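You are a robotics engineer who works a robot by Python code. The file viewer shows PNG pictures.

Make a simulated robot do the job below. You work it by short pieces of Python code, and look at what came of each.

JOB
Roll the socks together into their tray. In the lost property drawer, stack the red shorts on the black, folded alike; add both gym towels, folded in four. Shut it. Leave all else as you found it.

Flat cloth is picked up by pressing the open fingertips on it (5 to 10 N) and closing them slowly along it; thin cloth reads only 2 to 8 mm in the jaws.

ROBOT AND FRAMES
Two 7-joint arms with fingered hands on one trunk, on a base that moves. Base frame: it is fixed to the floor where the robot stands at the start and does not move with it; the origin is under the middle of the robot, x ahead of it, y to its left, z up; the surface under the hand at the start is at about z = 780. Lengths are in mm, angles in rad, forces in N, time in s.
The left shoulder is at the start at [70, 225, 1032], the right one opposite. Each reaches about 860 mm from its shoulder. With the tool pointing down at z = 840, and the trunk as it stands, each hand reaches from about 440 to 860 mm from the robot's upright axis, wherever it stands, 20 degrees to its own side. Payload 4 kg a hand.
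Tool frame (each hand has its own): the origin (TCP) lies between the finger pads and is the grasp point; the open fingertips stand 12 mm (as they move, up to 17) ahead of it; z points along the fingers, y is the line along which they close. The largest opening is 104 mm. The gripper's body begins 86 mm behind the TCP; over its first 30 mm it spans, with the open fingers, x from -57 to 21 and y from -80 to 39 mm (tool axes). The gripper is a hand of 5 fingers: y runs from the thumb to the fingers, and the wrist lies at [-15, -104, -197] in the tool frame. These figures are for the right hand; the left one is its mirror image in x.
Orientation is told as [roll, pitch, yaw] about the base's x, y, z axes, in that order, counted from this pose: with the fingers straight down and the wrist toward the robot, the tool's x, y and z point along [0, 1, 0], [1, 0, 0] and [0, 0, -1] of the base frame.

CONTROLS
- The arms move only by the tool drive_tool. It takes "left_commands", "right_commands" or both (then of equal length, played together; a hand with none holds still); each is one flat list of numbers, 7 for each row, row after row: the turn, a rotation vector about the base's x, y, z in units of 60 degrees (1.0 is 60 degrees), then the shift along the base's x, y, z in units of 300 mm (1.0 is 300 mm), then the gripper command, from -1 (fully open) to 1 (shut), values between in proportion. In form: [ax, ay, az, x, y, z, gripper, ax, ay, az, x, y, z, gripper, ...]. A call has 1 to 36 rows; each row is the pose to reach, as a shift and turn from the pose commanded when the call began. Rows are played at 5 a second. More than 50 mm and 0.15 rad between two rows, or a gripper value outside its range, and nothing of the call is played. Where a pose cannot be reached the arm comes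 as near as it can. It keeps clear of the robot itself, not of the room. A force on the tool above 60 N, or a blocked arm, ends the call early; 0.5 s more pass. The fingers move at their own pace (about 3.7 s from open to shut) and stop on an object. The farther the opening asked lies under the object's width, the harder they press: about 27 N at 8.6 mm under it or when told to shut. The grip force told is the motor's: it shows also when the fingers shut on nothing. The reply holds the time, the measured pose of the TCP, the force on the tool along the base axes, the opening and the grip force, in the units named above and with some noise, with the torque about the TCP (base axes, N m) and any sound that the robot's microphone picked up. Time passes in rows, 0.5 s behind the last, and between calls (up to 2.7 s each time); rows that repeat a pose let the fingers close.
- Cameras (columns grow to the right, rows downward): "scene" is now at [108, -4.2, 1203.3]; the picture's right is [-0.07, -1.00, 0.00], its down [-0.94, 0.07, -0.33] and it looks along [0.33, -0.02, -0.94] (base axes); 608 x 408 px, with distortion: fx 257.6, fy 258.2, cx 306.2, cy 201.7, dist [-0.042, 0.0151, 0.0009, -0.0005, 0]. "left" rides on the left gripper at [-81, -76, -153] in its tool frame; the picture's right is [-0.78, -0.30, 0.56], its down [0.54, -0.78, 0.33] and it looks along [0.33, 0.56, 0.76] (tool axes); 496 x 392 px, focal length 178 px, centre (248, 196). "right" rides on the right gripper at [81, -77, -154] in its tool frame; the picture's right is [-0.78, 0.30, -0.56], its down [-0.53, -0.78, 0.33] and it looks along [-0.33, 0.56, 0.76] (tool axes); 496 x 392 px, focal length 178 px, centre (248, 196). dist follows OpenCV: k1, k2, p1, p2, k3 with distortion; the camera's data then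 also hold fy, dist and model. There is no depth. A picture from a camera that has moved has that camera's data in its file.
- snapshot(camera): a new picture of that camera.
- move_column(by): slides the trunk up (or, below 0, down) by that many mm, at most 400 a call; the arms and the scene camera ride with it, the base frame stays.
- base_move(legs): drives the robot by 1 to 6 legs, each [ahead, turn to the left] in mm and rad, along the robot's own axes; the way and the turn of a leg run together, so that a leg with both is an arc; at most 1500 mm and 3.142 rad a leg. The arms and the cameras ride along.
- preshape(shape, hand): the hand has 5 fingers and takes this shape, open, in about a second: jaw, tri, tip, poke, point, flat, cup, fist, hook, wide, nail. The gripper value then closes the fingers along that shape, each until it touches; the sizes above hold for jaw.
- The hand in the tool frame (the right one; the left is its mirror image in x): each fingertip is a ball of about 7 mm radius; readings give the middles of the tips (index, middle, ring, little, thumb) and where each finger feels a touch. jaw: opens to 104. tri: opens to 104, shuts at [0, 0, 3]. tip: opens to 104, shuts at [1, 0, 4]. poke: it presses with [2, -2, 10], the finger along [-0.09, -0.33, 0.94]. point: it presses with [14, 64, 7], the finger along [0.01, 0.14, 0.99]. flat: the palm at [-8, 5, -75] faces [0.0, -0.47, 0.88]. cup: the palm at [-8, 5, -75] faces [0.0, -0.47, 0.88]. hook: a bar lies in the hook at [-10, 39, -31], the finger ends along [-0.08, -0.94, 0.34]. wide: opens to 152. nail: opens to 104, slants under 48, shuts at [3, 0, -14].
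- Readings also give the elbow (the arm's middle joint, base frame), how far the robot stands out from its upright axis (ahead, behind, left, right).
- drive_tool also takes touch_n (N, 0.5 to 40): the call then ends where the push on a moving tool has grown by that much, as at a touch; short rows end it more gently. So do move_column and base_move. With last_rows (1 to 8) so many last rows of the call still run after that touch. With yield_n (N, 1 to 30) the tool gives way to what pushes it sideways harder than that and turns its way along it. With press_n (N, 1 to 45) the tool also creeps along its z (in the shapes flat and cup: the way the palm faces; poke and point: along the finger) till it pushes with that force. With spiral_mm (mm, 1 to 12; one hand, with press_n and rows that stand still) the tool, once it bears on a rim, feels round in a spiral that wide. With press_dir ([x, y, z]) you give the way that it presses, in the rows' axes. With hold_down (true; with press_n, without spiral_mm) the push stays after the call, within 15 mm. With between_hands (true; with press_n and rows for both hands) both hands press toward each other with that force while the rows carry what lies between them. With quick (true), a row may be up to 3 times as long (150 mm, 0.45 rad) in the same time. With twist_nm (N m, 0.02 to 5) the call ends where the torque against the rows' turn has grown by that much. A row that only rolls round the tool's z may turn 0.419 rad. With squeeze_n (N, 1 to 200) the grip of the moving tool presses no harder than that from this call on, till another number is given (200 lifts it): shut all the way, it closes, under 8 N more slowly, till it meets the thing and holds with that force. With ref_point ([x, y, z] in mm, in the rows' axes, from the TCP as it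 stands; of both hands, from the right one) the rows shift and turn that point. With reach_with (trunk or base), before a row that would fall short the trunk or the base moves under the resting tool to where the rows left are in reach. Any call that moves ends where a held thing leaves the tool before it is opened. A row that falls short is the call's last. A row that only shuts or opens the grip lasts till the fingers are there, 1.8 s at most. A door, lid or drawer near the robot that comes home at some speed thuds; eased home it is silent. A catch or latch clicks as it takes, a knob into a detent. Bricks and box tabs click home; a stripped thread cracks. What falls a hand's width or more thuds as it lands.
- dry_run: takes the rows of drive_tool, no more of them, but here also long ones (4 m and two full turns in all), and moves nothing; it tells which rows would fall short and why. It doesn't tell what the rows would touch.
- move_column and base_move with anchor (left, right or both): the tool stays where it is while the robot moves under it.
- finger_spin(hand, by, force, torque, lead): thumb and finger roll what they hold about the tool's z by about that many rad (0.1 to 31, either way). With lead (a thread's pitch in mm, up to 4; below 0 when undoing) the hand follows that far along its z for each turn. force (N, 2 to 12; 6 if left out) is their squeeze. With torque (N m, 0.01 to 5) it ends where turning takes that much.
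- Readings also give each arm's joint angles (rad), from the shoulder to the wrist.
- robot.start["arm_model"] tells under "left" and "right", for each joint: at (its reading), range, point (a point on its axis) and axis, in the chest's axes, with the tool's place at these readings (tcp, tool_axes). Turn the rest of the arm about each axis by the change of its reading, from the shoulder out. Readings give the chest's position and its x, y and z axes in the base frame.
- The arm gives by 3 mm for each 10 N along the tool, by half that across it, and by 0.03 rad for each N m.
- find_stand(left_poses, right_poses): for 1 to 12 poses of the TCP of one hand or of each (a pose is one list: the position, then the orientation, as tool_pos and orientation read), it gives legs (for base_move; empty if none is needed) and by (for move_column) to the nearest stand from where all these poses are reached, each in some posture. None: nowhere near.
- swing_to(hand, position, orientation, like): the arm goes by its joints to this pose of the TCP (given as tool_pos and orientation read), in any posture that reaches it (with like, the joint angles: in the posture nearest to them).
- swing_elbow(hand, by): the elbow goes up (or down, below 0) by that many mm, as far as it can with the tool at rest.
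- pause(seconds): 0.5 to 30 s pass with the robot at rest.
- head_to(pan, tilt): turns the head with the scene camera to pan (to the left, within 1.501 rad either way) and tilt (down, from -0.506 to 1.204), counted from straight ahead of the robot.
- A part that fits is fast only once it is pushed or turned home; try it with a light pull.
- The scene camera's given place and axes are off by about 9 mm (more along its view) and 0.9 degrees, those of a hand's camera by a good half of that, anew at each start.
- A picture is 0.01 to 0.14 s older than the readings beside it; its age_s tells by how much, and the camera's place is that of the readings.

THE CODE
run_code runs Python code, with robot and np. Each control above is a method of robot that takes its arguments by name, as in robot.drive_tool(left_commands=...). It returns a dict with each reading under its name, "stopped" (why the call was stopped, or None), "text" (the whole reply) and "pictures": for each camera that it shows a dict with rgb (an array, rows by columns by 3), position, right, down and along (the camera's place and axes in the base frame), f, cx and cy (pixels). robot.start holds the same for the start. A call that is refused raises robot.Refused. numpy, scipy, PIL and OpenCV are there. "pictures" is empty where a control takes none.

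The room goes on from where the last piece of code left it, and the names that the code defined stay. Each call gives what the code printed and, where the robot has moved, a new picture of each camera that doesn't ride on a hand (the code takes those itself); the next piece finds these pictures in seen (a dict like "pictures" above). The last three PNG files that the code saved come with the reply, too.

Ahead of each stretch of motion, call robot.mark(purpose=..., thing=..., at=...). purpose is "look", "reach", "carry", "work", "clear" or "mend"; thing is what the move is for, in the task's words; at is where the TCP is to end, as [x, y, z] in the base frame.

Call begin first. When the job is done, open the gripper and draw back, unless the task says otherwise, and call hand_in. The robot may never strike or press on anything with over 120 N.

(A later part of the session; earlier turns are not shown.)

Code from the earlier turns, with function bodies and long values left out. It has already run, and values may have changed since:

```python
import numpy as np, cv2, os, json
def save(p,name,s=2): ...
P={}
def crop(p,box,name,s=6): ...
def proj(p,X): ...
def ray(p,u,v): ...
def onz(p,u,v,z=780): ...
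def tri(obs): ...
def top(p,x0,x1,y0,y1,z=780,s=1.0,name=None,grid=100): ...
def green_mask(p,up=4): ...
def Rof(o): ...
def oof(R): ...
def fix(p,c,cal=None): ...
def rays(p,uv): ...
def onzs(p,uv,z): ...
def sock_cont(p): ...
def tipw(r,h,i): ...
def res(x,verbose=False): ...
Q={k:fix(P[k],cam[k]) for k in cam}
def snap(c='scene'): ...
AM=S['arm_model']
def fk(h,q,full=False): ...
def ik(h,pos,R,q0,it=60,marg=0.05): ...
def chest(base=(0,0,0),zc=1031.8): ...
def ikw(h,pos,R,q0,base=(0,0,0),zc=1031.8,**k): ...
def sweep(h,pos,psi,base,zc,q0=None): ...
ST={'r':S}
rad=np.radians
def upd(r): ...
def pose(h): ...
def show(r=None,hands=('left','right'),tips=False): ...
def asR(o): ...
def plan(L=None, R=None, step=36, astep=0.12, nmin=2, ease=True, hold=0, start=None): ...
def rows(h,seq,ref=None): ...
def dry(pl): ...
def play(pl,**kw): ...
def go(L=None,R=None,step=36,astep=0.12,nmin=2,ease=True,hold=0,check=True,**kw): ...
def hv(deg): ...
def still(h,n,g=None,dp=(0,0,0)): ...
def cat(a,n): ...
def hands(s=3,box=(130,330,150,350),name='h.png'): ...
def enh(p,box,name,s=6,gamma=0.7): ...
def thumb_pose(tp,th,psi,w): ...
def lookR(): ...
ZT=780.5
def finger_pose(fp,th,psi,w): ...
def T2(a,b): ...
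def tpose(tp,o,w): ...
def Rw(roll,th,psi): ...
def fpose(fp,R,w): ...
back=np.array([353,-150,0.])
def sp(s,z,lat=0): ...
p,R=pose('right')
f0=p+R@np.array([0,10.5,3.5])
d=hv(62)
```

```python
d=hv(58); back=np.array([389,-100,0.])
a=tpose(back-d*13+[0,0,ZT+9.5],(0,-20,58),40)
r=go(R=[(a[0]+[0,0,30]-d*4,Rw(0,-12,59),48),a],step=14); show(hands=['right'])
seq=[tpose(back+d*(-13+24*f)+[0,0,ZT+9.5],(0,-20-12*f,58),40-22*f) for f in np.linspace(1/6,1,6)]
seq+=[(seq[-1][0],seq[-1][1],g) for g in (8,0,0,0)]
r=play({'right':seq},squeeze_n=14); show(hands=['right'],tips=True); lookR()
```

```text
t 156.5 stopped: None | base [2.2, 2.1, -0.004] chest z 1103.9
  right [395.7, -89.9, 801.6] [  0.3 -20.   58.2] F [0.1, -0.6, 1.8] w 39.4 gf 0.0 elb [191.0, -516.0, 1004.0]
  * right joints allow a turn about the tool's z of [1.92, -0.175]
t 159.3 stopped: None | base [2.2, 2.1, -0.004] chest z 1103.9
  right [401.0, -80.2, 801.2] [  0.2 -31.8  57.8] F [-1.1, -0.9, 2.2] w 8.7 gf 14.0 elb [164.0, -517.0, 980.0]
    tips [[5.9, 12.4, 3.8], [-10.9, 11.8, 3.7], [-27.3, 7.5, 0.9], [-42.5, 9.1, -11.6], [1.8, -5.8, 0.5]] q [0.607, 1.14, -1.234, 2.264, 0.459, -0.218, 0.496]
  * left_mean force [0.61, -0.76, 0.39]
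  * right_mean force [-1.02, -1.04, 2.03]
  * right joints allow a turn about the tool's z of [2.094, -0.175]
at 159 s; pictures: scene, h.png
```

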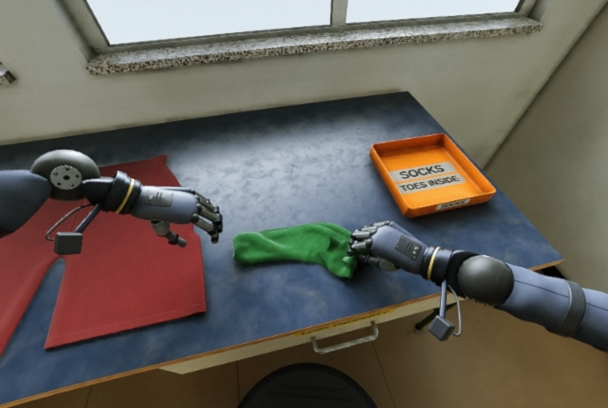

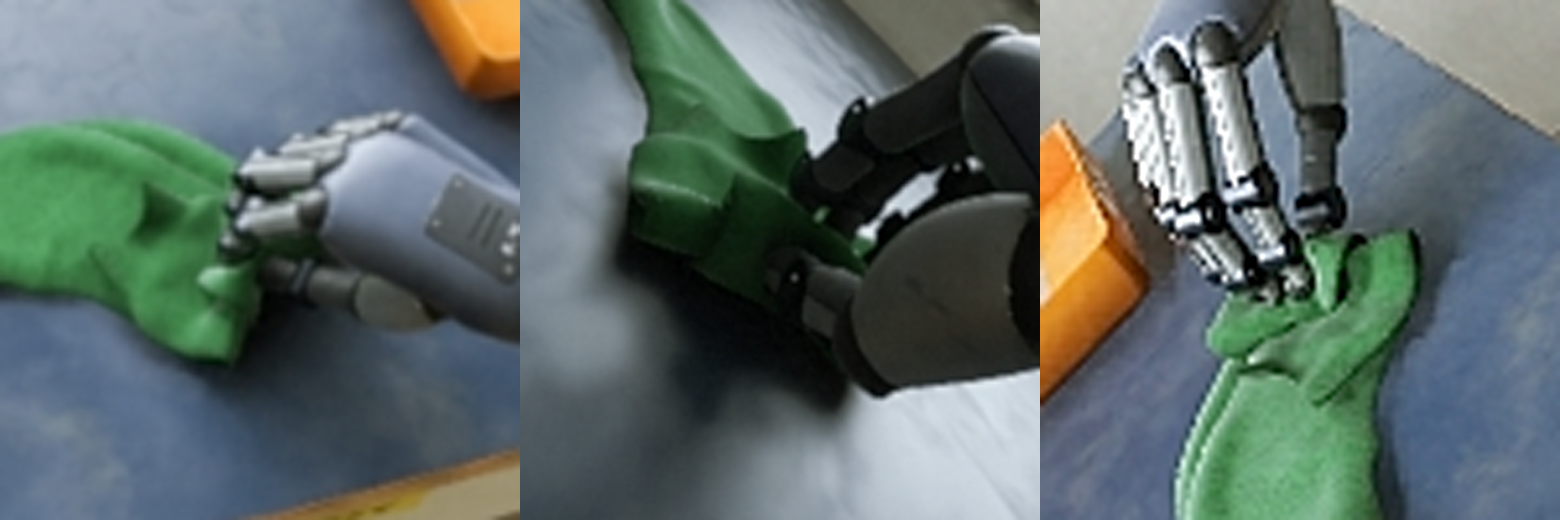

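```python
p,R=pose('right')
r=go(R=[(p+d*2+[0,0,16],(0,-20,58),None),(p+d*10+[0,0,36],(0,0,60),None)],step=12,hold=1); show(hands=['right']); lookR()
```

```text
t 161.4 stopped: None | base [2.2, 2.1, -0.004] chest z 1103.9
  right [406.5, -71.3, 836.8] [-0.4 -0.2 60. ] F [-0.6, -1.4, -0.5] w 3.2 gf 14.3 elb [281.0, -468.0, 1029.0]
  * right joints allow a turn about the tool's z of [2.269, -3.491]
at 161 s; pictures: scene, h.png
```

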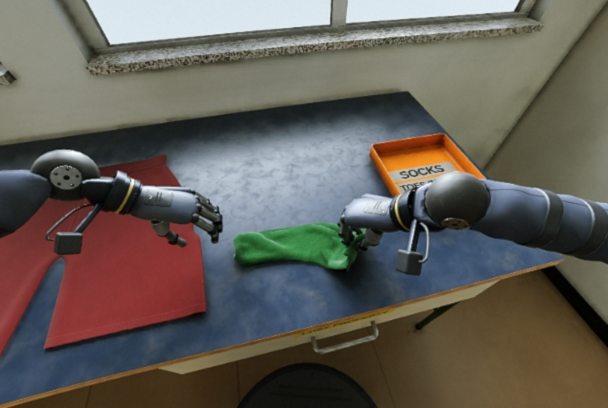

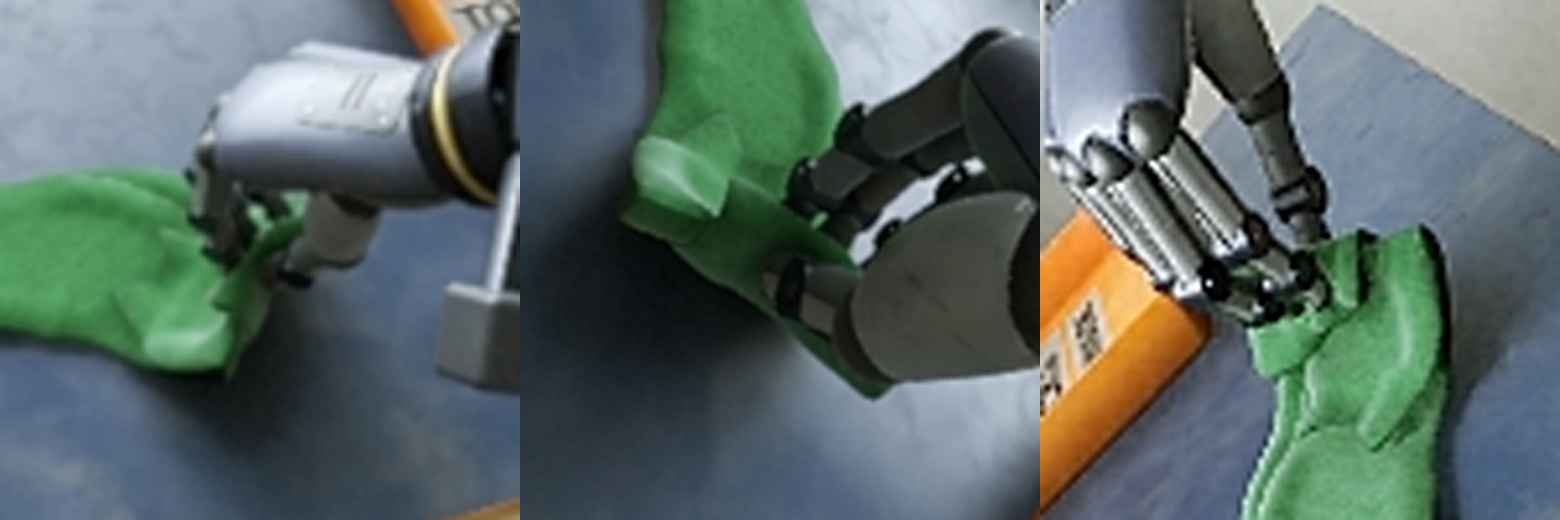

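```python
r=go(R=[([411,-54,854],Rw(0,22,66),None),([417,-24,848],Rw(0,46,75),None),([420,-6,824],Rw(0,58,81),None)],step=12,hold=1); show(hands=['right']); lookR()
```

```text
t 164.5 stopped: None | base [2.2, 2.1, -0.004] chest z 1103.0
  right [419.9, -5.8, 824.5] [ 0.  57.8 81. ] F [-1.5, 0.0, 0.5] w 2.3 gf 13.9 elb [398.0, -200.0, 1069.0]
  * right joints allow a turn about the tool's z of [1.396, -1.222]
at 165 s; pictures: scene, h.png
```

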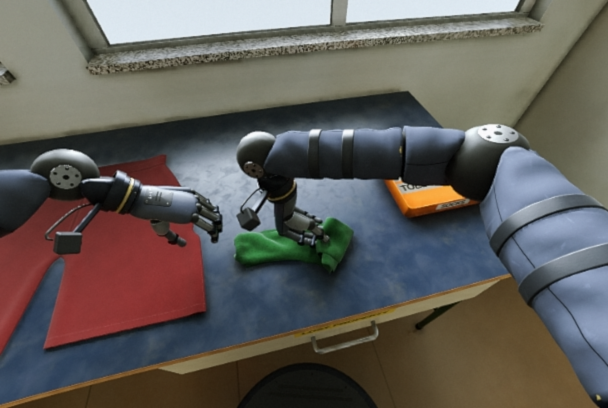

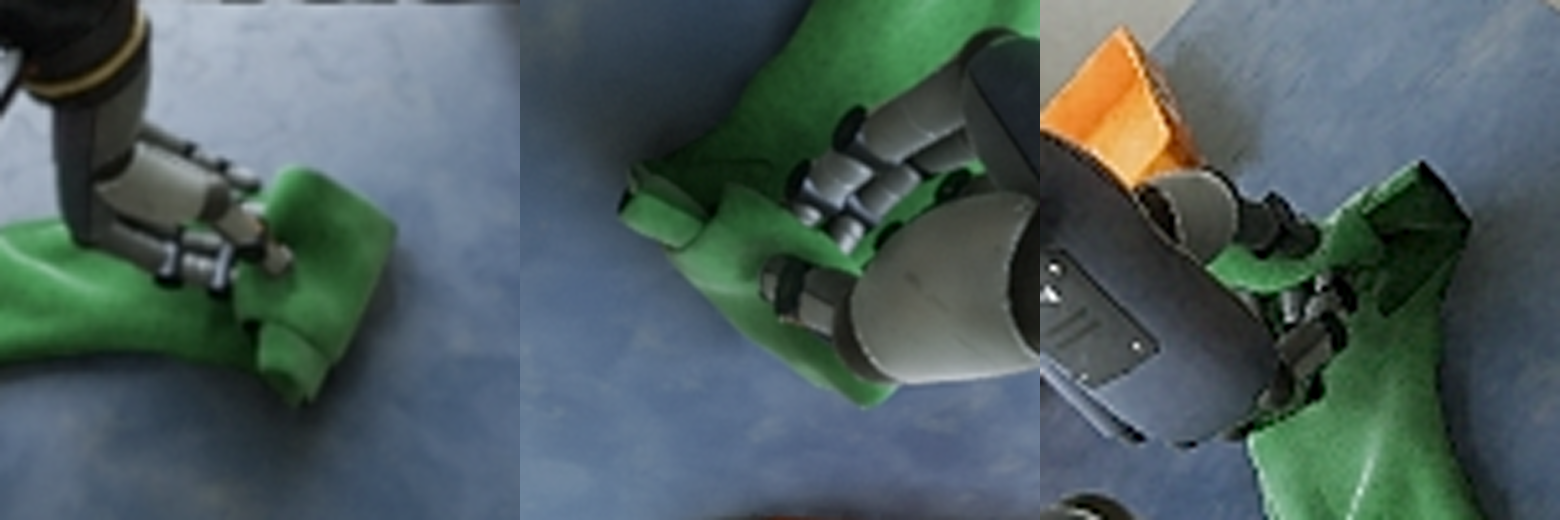

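```python
r=go(R=[([422,8,816],Rw(0,57,82),None)],step=8)
p,R=pose('right'); f0=p+R@np.array([0,8.5,3.5]); print(f0); d=hv(84); pl_,_=pose('left')
r=go(R=[fpose(f0+d*6+[0,0,0],Rw(0,52,82),18),fpose(f0+d*22+[0,0,6],Rw(0,38,82),42),fpose(f0+d*16+[0,0,26],Rw(0,8,80),72)],
     L=[(pl_+[0,8,3],None,None),(pl_+[4,40,18],None,None),(pl_+[10,90,40],(0,-8,-78),None)],step=18,hold=1); show(hands=['right']); lookR()
top(P['s'],280,580,-250,250,z=800,s=2.4,name='t1.png',grid=50);
```

```text
[422.20896188  10.03424568 806.5564622 ]
t 169.0 stopped: None | base [2.2, 2.1, -0.004] chest z 1103.6
  right [416.7, -16.1, 842.4] [-0.2  7.9 80. ] F [-0.5, 0.4, 0.2] w 70.8 gf 0.0 elb [340.9, -393.0, 1016.0]
  * left joints allow a turn about the tool's z of [2.443, -0.873]
  * right joints allow a turn about the tool's z of [2.618, -3.142]
at 169 s; pictures: scene, h.png, t1.png
```

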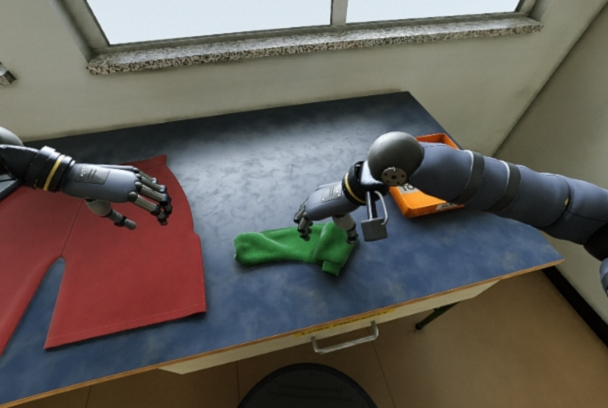

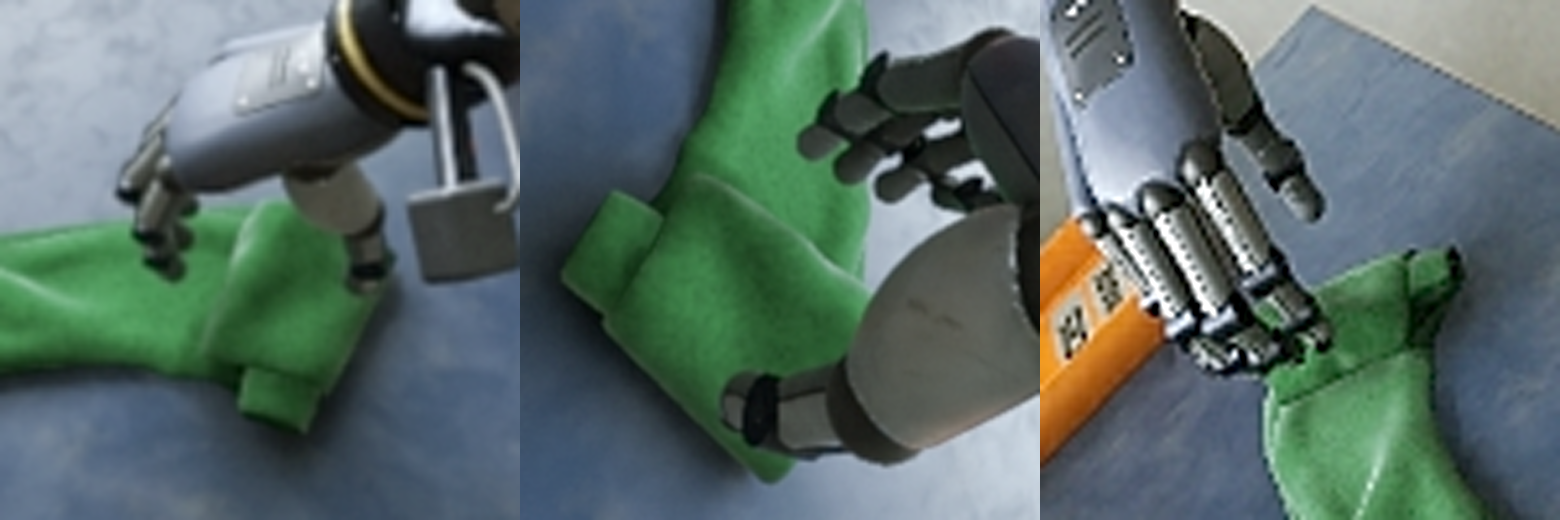

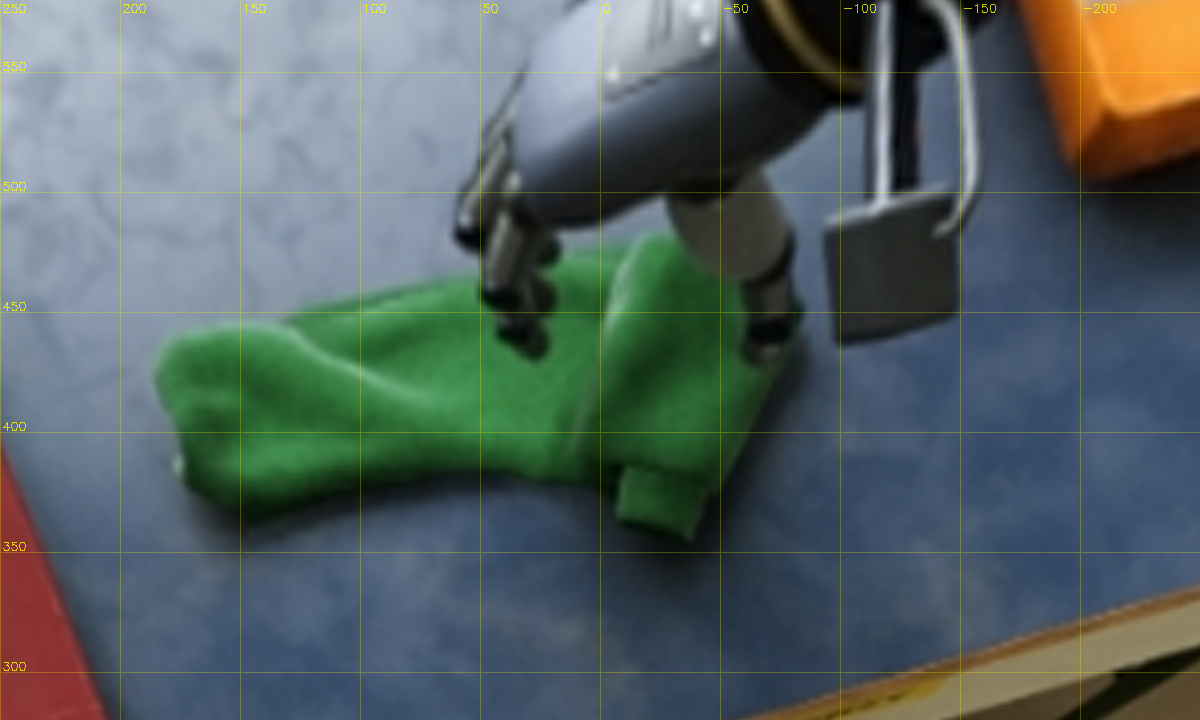

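```python
d=hv(69); back=np.array([408,-62,0.])
a=tpose(back-d*14+[0,0,ZT+9.5],(0,-16,69),52)
r=go(R=[(a[0]+[0,0,36]-d*4,Rw(0,-8,72),60),a],step=14); show(hands=['right'])
seq=[tpose(back+d*(-14+33*f)+[0,0,ZT+9.5],(0,-16-14*f,69),52-32*f) for f in np.linspace(1/7,1,7)]
seq+=[(seq[-1][0],seq[-1][1],g) for g in (10,0,0)]
r=play({'right':seq},squeeze_n=10); show(hands=['right'],tips=True); lookR()
```

```text
t 170.9 stopped: None | base [2.2, 2.1, -0.004] chest z 1103.6
  right [414.0, -45.5, 801.9] [ -0.2 -16.   69.2] F [-1.9, 0.2, 2.6] w 51.0 gf 0.0 elb [240.0, -476.0, 973.0]
  * right joints allow a turn about the tool's z of [1.745, -3.491]
t 173.5 stopped: None | base [2.2, 2.1, -0.004] chest z 1103.6
  right [420.2, -31.7, 800.6] [  0.4 -30.1  68.7] F [0.0, -1.0, 2.6] w 17.1 gf 10.3 elb [220.0, -484.0, 964.0]
    tips [[5.7, 13.9, 3.5], [-10.3, 14.5, 3.1], [-28.4, 12.3, 1.4], [-42.0, 13.6, -11.9], [0.9, -8.8, 0.8]] q [0.798, 0.96, -1.314, 2.114, 1.243, -0.298, -0.253]
  * left_mean force [0.55, -0.87, -0.03]
  * right_mean force [-0.05, -0.99, 2.47]
  * right joints allow a turn about the tool's z of [0.0, 0.0]
at 174 s; pictures: scene, h.png
```

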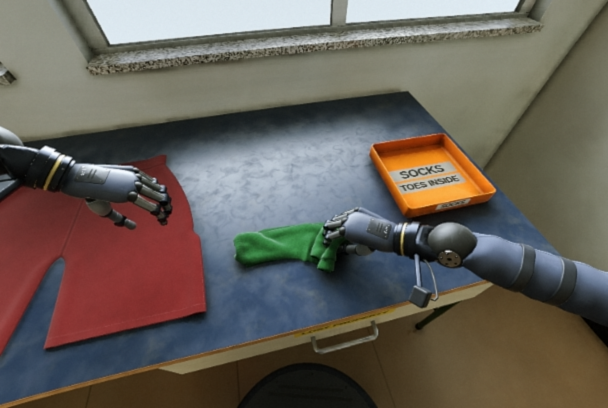

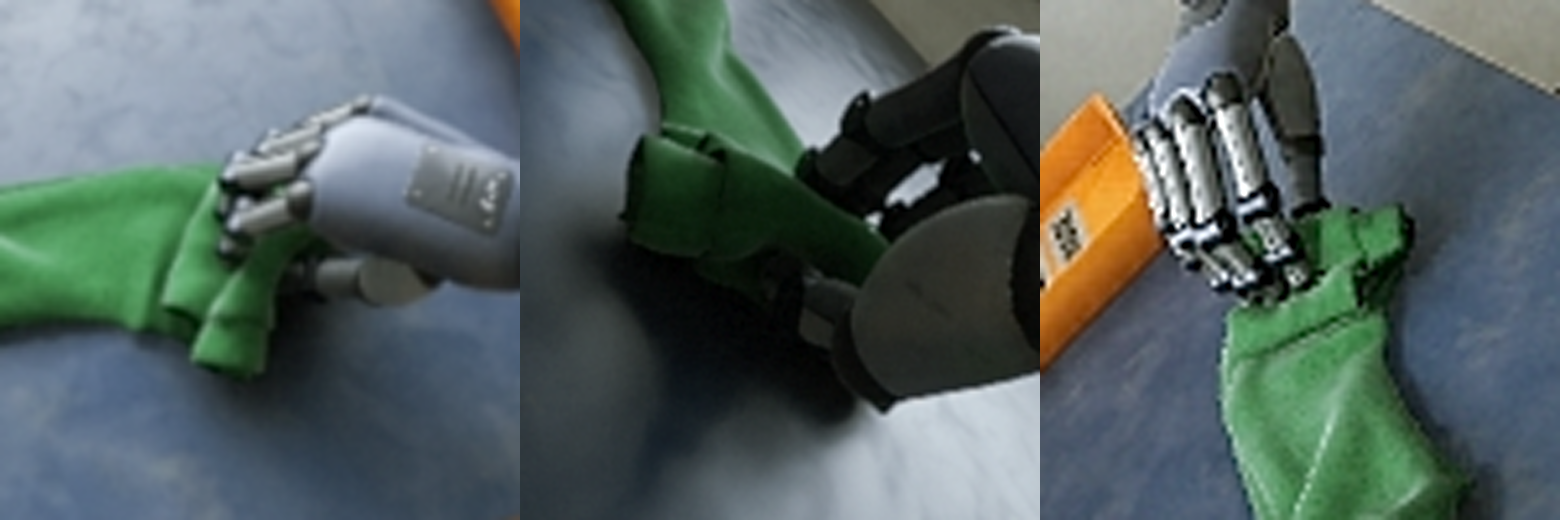

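```python
r=go(R=[([421,-27,820],Rw(0,-8,72),None),([423,-8,840],Rw(0,22,80),None),([424,26,838],Rw(0,48,90),None),([422,50,820],Rw(0,57,95),None)],step=14,hold=1); show(hands=['right']); lookR()
```

```text
t 177.3 stopped: None | base [2.2, 2.1, -0.004] chest z 1103.9
  right [421.7, 50.1, 819.6] [ 0.5 57.  95.4] F [-1.7, -1.0, 0.9] w 14.2 gf 10.0 elb [387.0, -146.0, 1054.0]
  * right joints allow a turn about the tool's z of [1.222, -0.698]
at 178 s; pictures: scene, h.png
```

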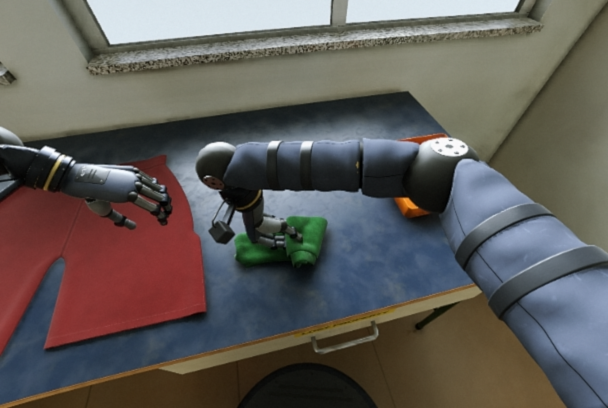

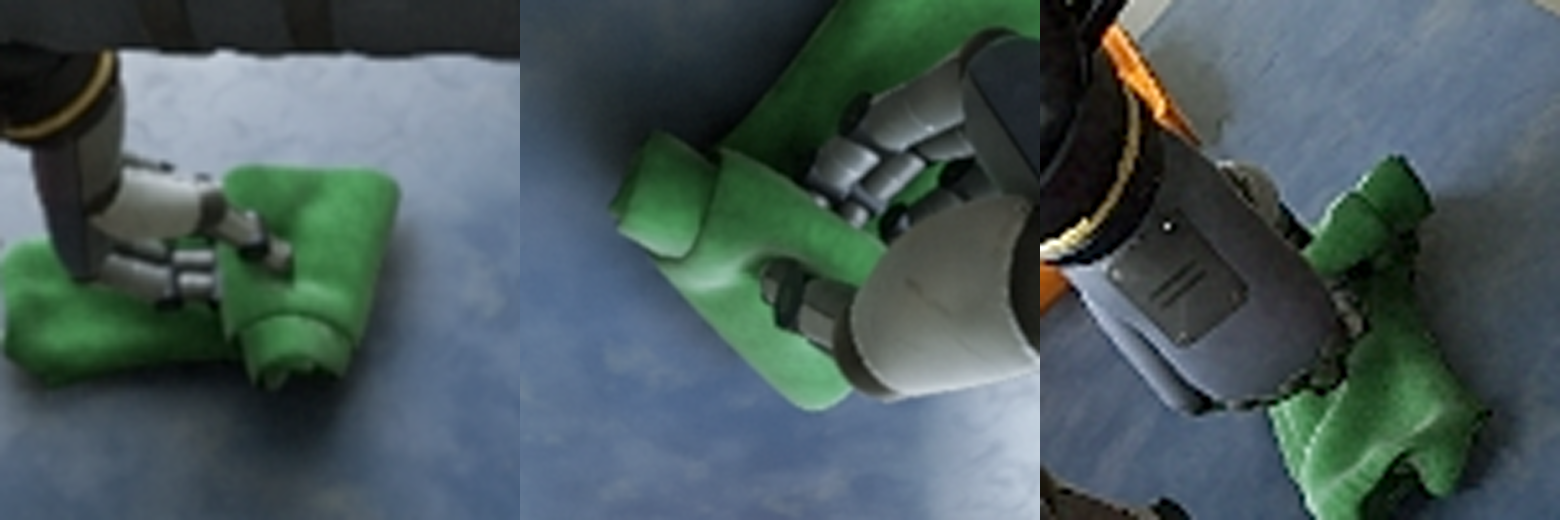

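```python
p,R=pose('right'); f0=p+R@np.array([0,14,3.5]); print(f0); d=hv(96)
r=go(R=[fpose(f0+d*8+[0,0,-1],Rw(0,52,95),26),fpose(f0+d*30+[0,0,5],Rw(0,38,95),48),fpose(f0+d*24+[0,0,30],Rw(0,8,93),80)],step=14,hold=1); show(hands=['right']); lookR()
top(P['s'],280,580,-250,250,z=805,s=2.4,name='t1.png',grid=50);
```

```text
[421.22771292  54.76375612 805.95169154]
t 180.5 stopped: None | base [2.2, 2.1, -0.004] chest z 1103.6
  right [421.6, 32.4, 846.1] [-0.3  8.1 92.7] F [-0.3, 1.1, 1.1] w 82.9 gf 0.1 elb [365.0, -340.0, 1008.0]
  * right joints allow a turn about the tool's z of [2.967, -2.793]
at 180 s; pictures: scene, h.png, t1.png
```

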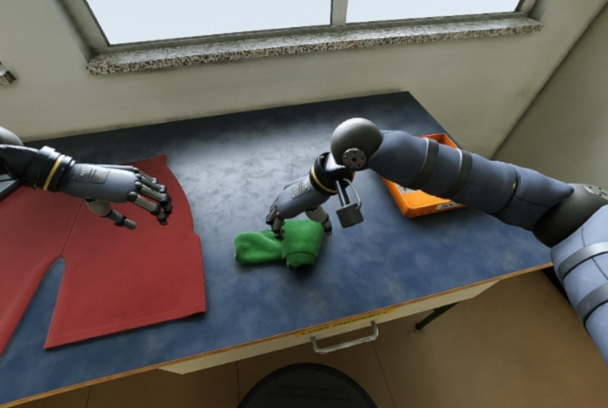

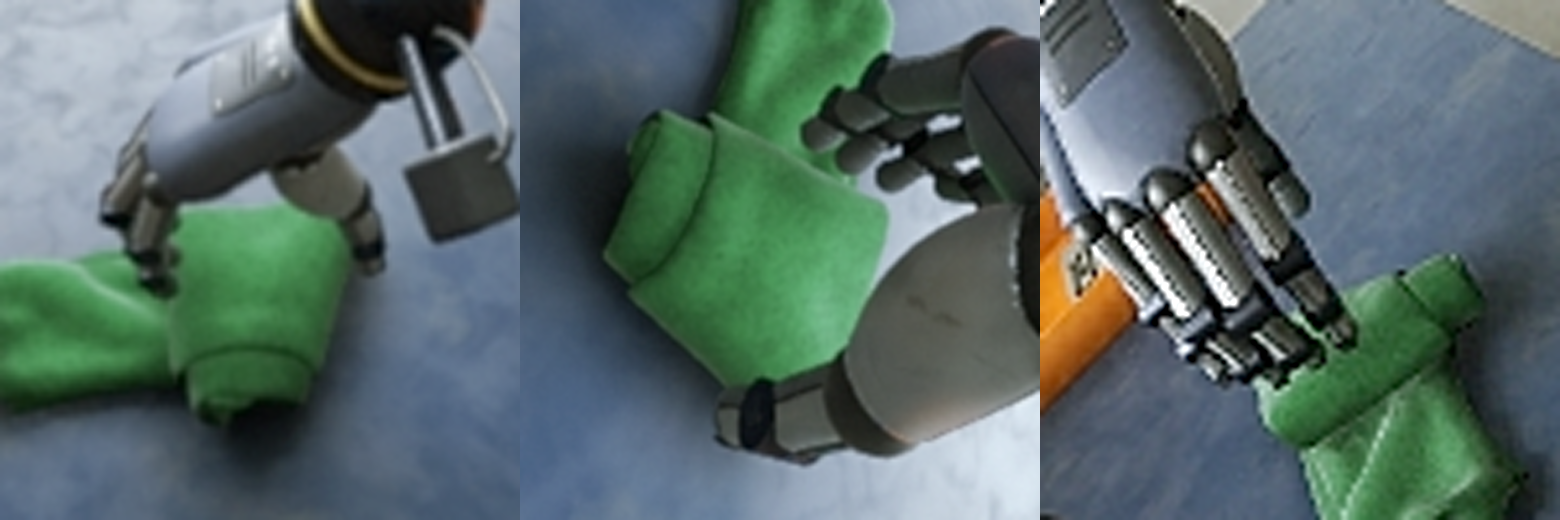

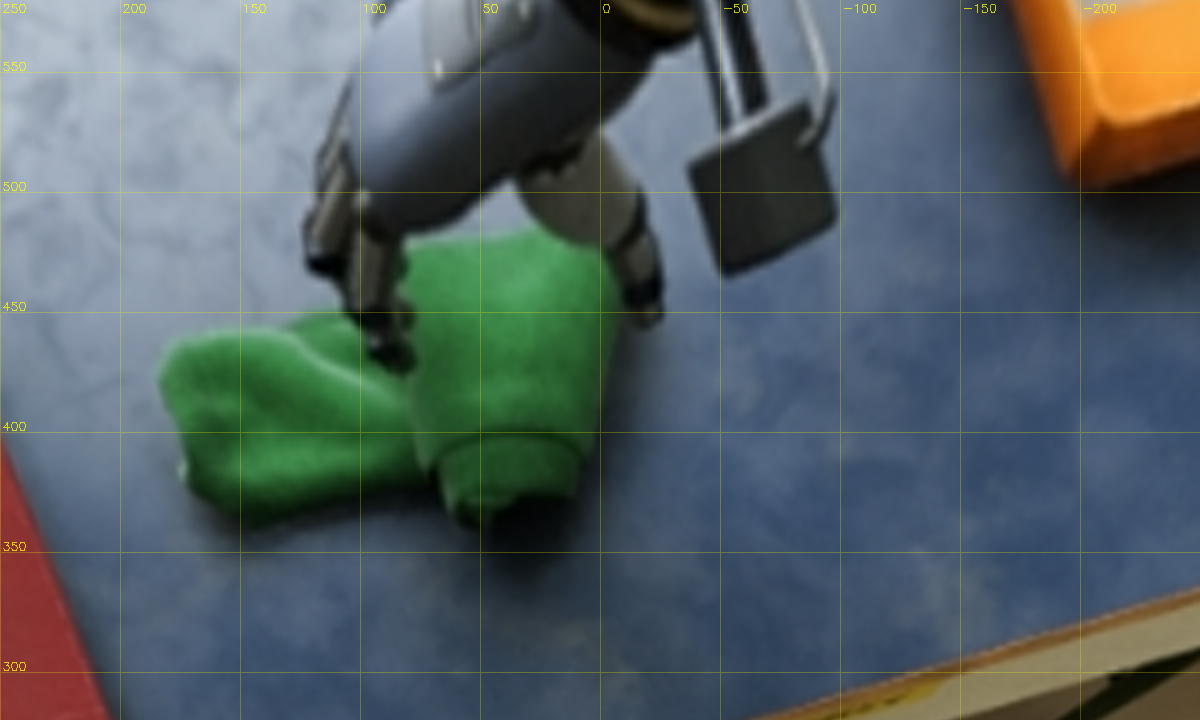

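```python
d=hv(87); back=np.array([420,0,0.]); pl_,_=pose('left')
a=tpose(back-d*15+[0,0,ZT+9.5],(0,-15,87),58)
r=go(R=[(a[0]+[0,0,42]-d*5,Rw(0,-6,89),68),a],L=[(pl_+[10,40,10],None,None),(pl_+[25,80,20],(0,-5,-66),None)],step=14); show(hands=['right'])
seq=[tpose(back+d*(-15+35*f)+[0,0,ZT+9.5],(0,-15-16*f,87),58-34*f) for f in np.linspace(1/7,1,7)]
seq+=[(seq[-1][0],seq[-1][1],g) for g in (12,0,0)]
r=play({'right':seq},squeeze_n=10); show(hands=['right'],tips=True); lookR(); os.rename('h.png','h0.png')
pl=plan(R=[([421,38,822],Rw(0,-8,89),None),([419,60,843],Rw(0,22,93),None),([415,96,842],Rw(0,46,97),None),([411,122,824],Rw(0,54,98),None)],step=14,hold=1)
print(dry(pl))
if dry(pl)[0] and ST['r']['right_grip_width']>13:
    r=play(pl); show(hands=['right']); lookR()
```

```text
t 182.5 stopped: None | base [2.2, 2.1, -0.004] chest z 1104.4
  right [420.7, 19.6, 802.6] [  0.2 -15.   87. ] F [-1.1, 0.3, 5.2] w 62.3 gf 9.4 elb [293.0, -412.0, 947.0]
  * right_touch [None, None, None, None, [4.0, -44.1, 12.3]]
  * left joints allow a turn about the tool's z of [2.269, -0.873]
  * right joints allow a turn about the tool's z of [1.92, -2.967]
t 185.3 stopped: None | base [2.2, 2.1, -0.004] chest z 1104.3
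  right [422.0, 35.3, 802.3] [  0.  -31.   87.2] F [-0.9, -0.4, 2.7] w 15.7 gf 10.1 elb [258.0, -416.0, 911.0]
    tips [[6.3, 12.8, 3.1], [-11.0, 12.8, 2.1], [-26.4, 8.3, 0.5], [-42.4, 10.8, -11.7], [0.1, -12.9, 0.7]] q [0.737, 0.672, -1.122, 1.883, 1.726, -0.646, -0.869]
  * left_mean force [-0.5, -1.47, 0.43]
  * right_mean force [-0.79, -0.53, 2.52]
  * right joints allow a turn about the tool's z of [0.175, -2.967]
(True, 17, ['every row is in reach'])
t 189.2 stopped: None | base [2.2, 2.1, -0.004] chest z 1103.1
  right [411.0, 121.2, 824.6] [-0.3 53.6 97.8] F [-1.5, -0.9, 0.7] w 9.0 gf 10.0 elb [367.0, -87.0, 1062.0]
  * right joints allow a turn about the tool's z of [0.524, 0.0]
at 189 s; pictures: scene, h0.png, h.png
```

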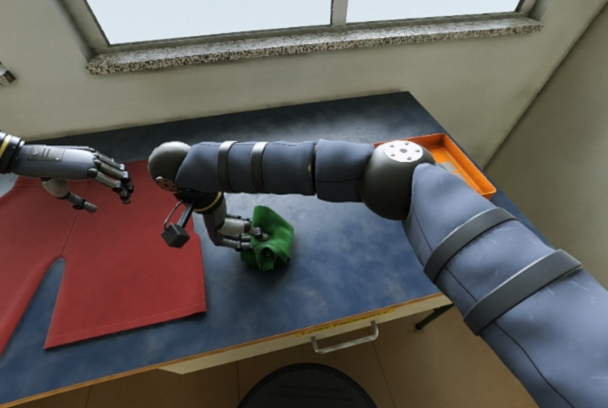

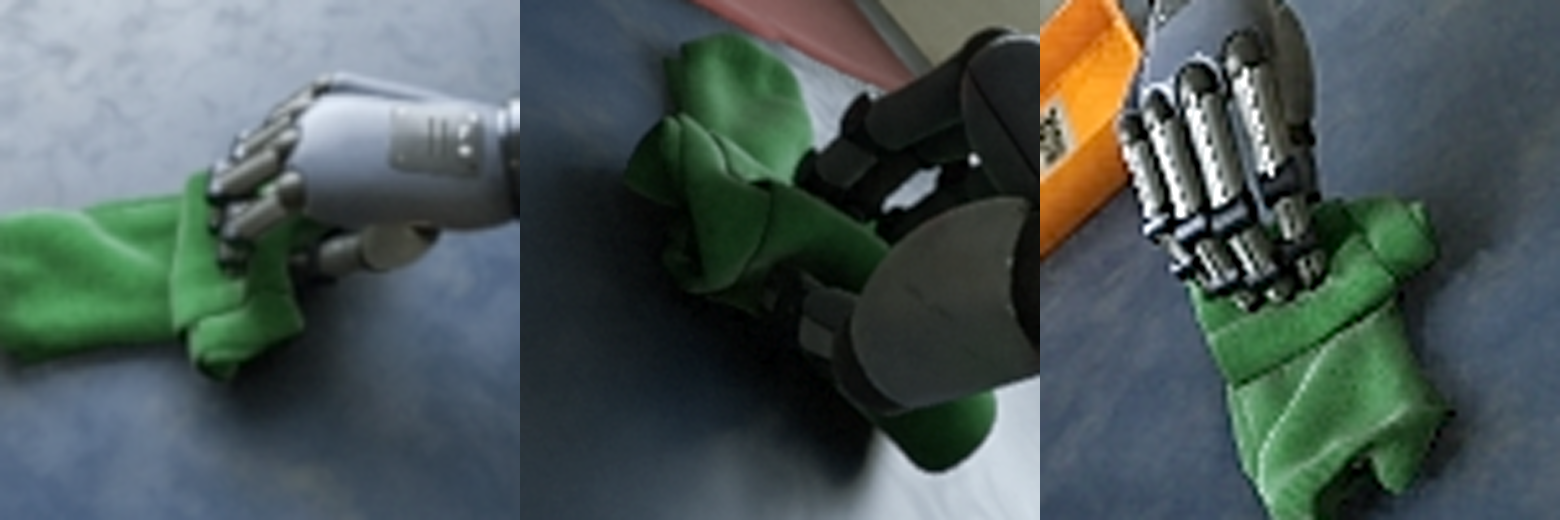

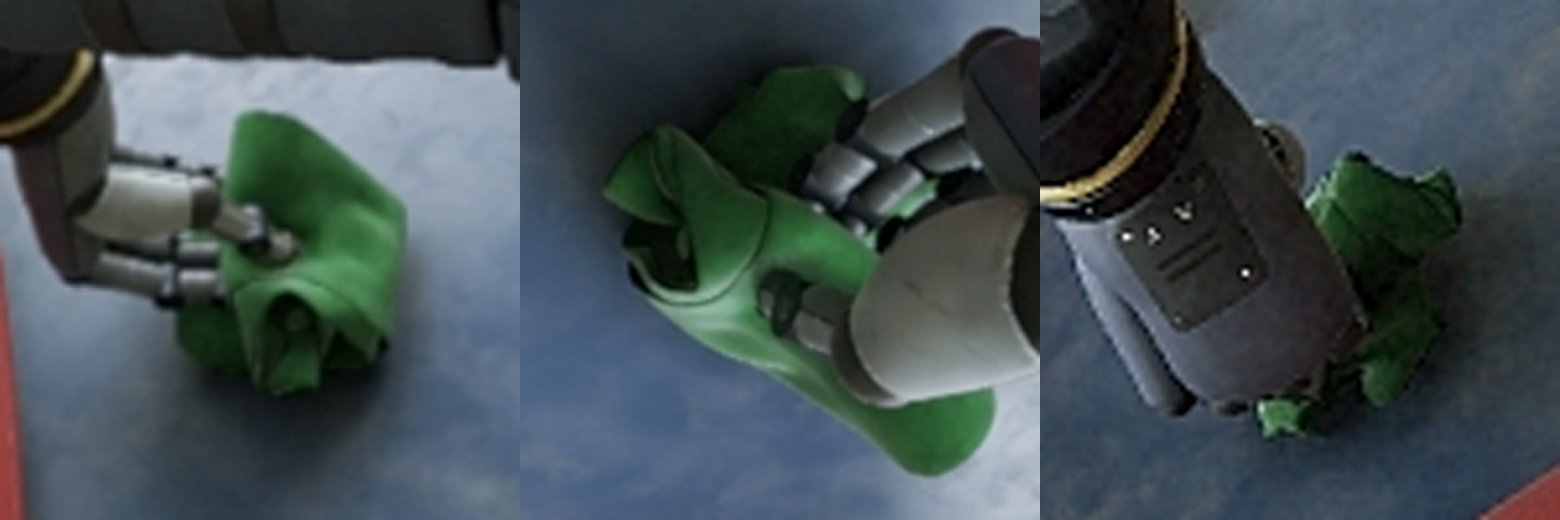

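```python
p,R=pose('right'); f0=p+R@np.array([0,12,3.5]); print(f0); d=hv(98)
pl=plan(R=[fpose(f0+d*8+[0,0,-2],Rw(0,49,97),22),fpose(f0+d*28+[0,0,6],Rw(0,36,97),48),fpose(f0+d*34+[0,0,32],Rw(0,6,95),100)],step=14,hold=1)
print(dry(pl))
if dry(pl)[0]:
    r=play(pl); show(hands=['right']); lookR()
    top(P['s'],280,580,-200,300,z=805,s=2.4,name='t1.png',grid=50)
```

```text
[410.43214606 125.47222137 812.86647255]
(True, 15, ['every row is in reach'])
t 192.5 stopped: None | base [2.2, 2.1, -0.004] chest z 1103.2
  right [410.8, 103.3, 854.0] [-0.2  5.9 95.1] F [-0.9, -0.4, -0.1] w 96.3 gf 0.0 elb [384.0, -282.0, 1016.0]
  * right joints allow a turn about the tool's z of [2.793, -2.094]
at 193 s; pictures: scene, h.png, t1.png
```

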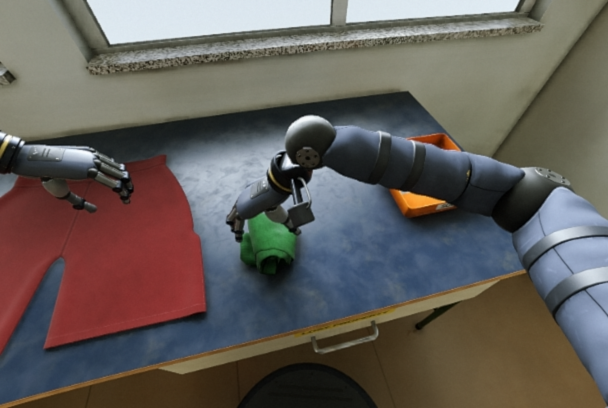

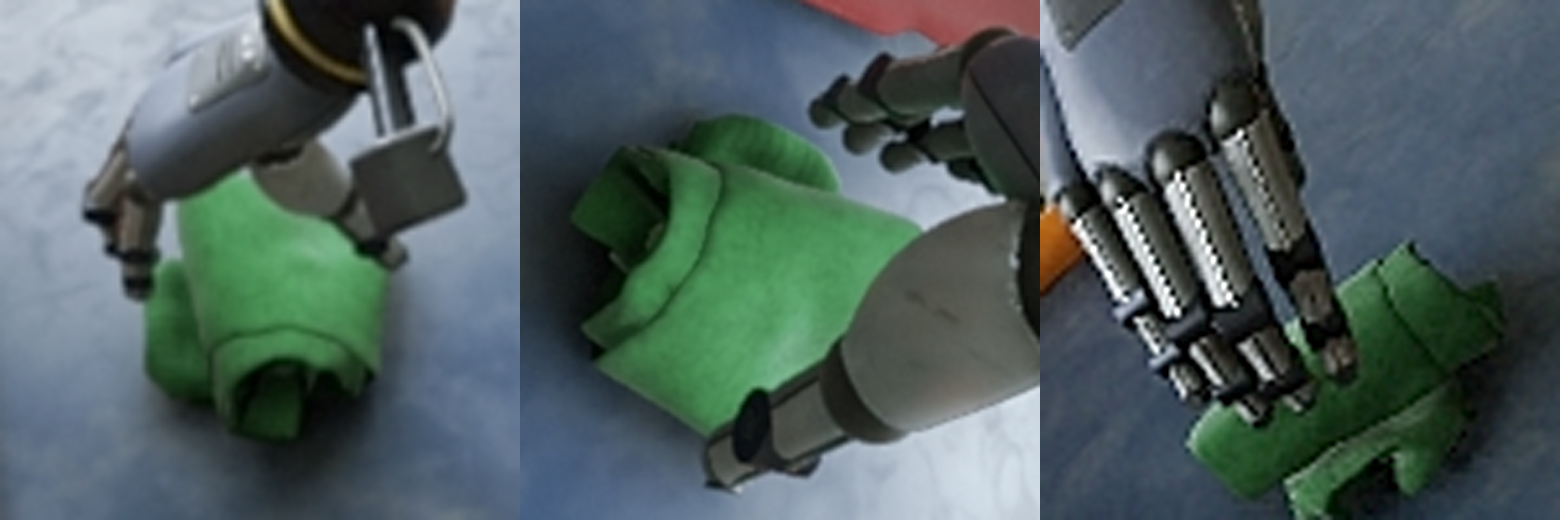

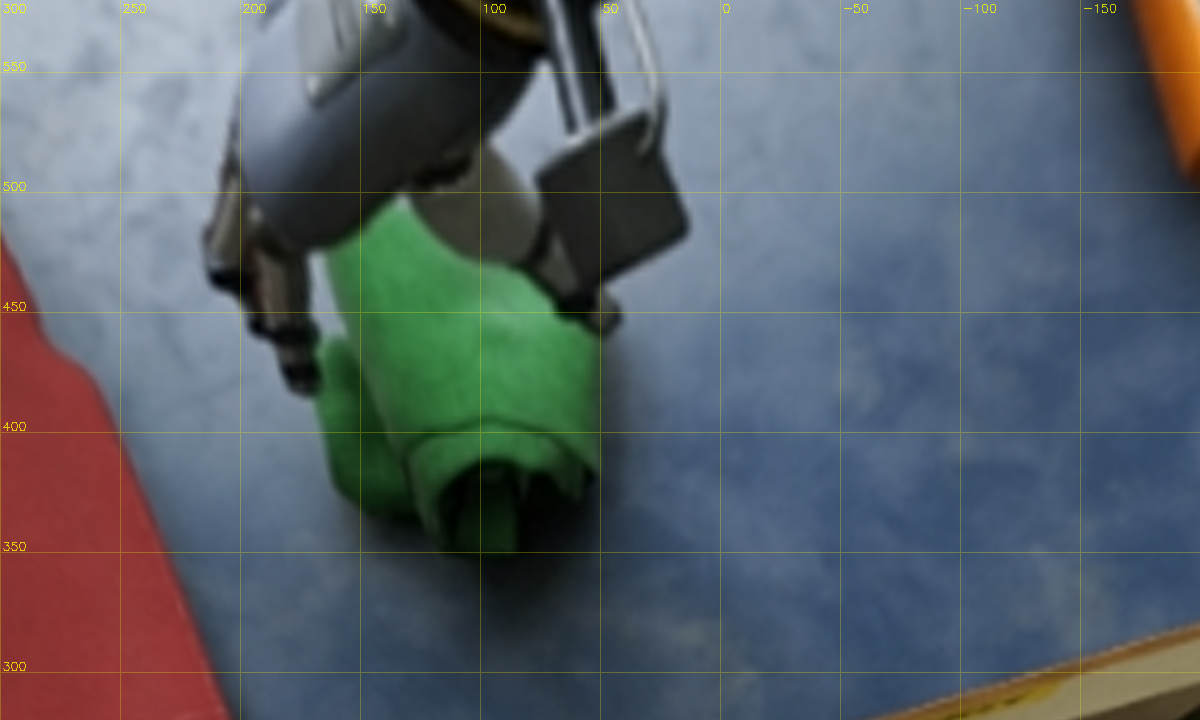

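```python
s1=Q['s1']
for nm,o in dict(BL_rim=[(Q['s1'],361,168),(Q['right'],212,112.5)],FL_rim=[(Q['s1'],405.5,231),(Q['right'],173,262)]).items():
    print(nm,tri(o))
print([onz(s1,u,v,826).round() for u,v in [(361,168),(405.5,231),(495,207)]], onz(s1,424,196,783).round())
q=ST['r']['right_joint angles']
for psi in (16,45,75,106):
    print(psi,sweep('right',(640,-290,820),rad(psi),(0,0,0),1103,q0=AM['right']['at']))
```

```text
BL_rim (array([ 746.65222964, -141.90246888,  813.55094354]), [array([0.1, 0.4]), array([ 0.2, -0.8])])
FL_rim (array([ 515.75469198, -202.39028593,  817.11107553]), [array([0.3, 0.1]), array([-0.4, -0.4])])
[array([ 731., -137.,  826.]), array([ 508., -197.,  826.]), array([ 582., -427.,  826.])] [ 667. -302.  783.]
16 [-60, 40]
45 [-90, 40]
75 [-50, 70]
106 [0, 120]
at 193 s; pictures: none, as the robot has not moved
```

```python
d=hv(99); back=np.array([421,51,0.])
a=tpose(back-d*14+[0,0,ZT+10],(0,-12,99),104)
robot.mark(purpose="reach", thing="sock roll", at=[float(x) for x in a[0]])
r=go(R=[(a[0]+[0,0,34]-d*2,Rw(0,-4,98),104),a],step=14); show(hands=['right'])
seq=[tpose(back+d*(-14+40*f)+[0,0,ZT+9.5],(0,-12-14*f,99),104-68*f) for f in np.linspace(1/11,1,11)]
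seq+=[(seq[-1][0],seq[-1][1],g) for g in (26,16,16)]
r=play({'right':seq},squeeze_n=5); show(hands=['right'],tips=True); lookR(); os.rename('h.png','h0.png')
robot.mark(purpose="carry", thing="sock roll to its tray", at=[655.,-292.,815.])
p,R=pose('right')
r=go(R=[(p+[0,0,25],None,None),(p+[25,-35,80],Rw(0,-22,90),None)],step=18,hold=1); show(hands=['right']); lookR()
```

```text
t 194.1 stopped: None | base [2.2, 2.1, -0.004] chest z 1103.2
  right [414.1, 93.8, 805.5] [  0.  -11.9  99. ] F [-0.1, 0.2, 2.0] w 101.8 gf 0.0 elb [341.0, -334.0, 948.0]
  * right joints allow a turn about the tool's z of [2.094, -2.618]
t 197.5 stopped: None | base [2.2, 2.1, -0.004] chest z 1103.3
  right [415.0, 95.1, 813.2] [  0.  -24.5  98.5] F [1.2, -4.9, 20.5] w 63.2 gf 5.1 elb [314.0, -351.0, 919.0]
    tips [[6.2, 19.4, 1.6], [-10.7, 21.1, 3.2], [-26.7, 17.5, -0.1], [-42.8, 42.7, -12.4], [0.4, -53.0, 3.0]] q [0.899, 0.447, -1.196, 1.744, 1.686, -0.843, -0.812]
  * left_mean force [-0.8, -1.27, 1.64]
  * right_mean force [0.94, -4.76, 20.7]
  * right_touch [None, None, None, None, [4.3, -60.4, 8.9]]
  * right joints allow a turn about the tool's z of [2.269, -2.618]
t 199.1 stopped: stopped in row 6 (right hand): the held thing left the tool; the commanded pose is now the measured one | base [2.2, 2.1, -0.004] chest z 1103.0
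  right [429.1, 76.7, 871.4] [  0.2 -24.   92.7] F [-1.4, 1.1, 0.1] w 47.3 gf 0.0 elb [323.0, -374.0, 951.0]
  * right joints allow a turn about the tool's z of [2.967, -2.793]
  * stopped in row 6 (right hand) the held thing left the tool; the commanded pose is now the measured one
at 200 s; pictures: scene, h0.png, h.png
```

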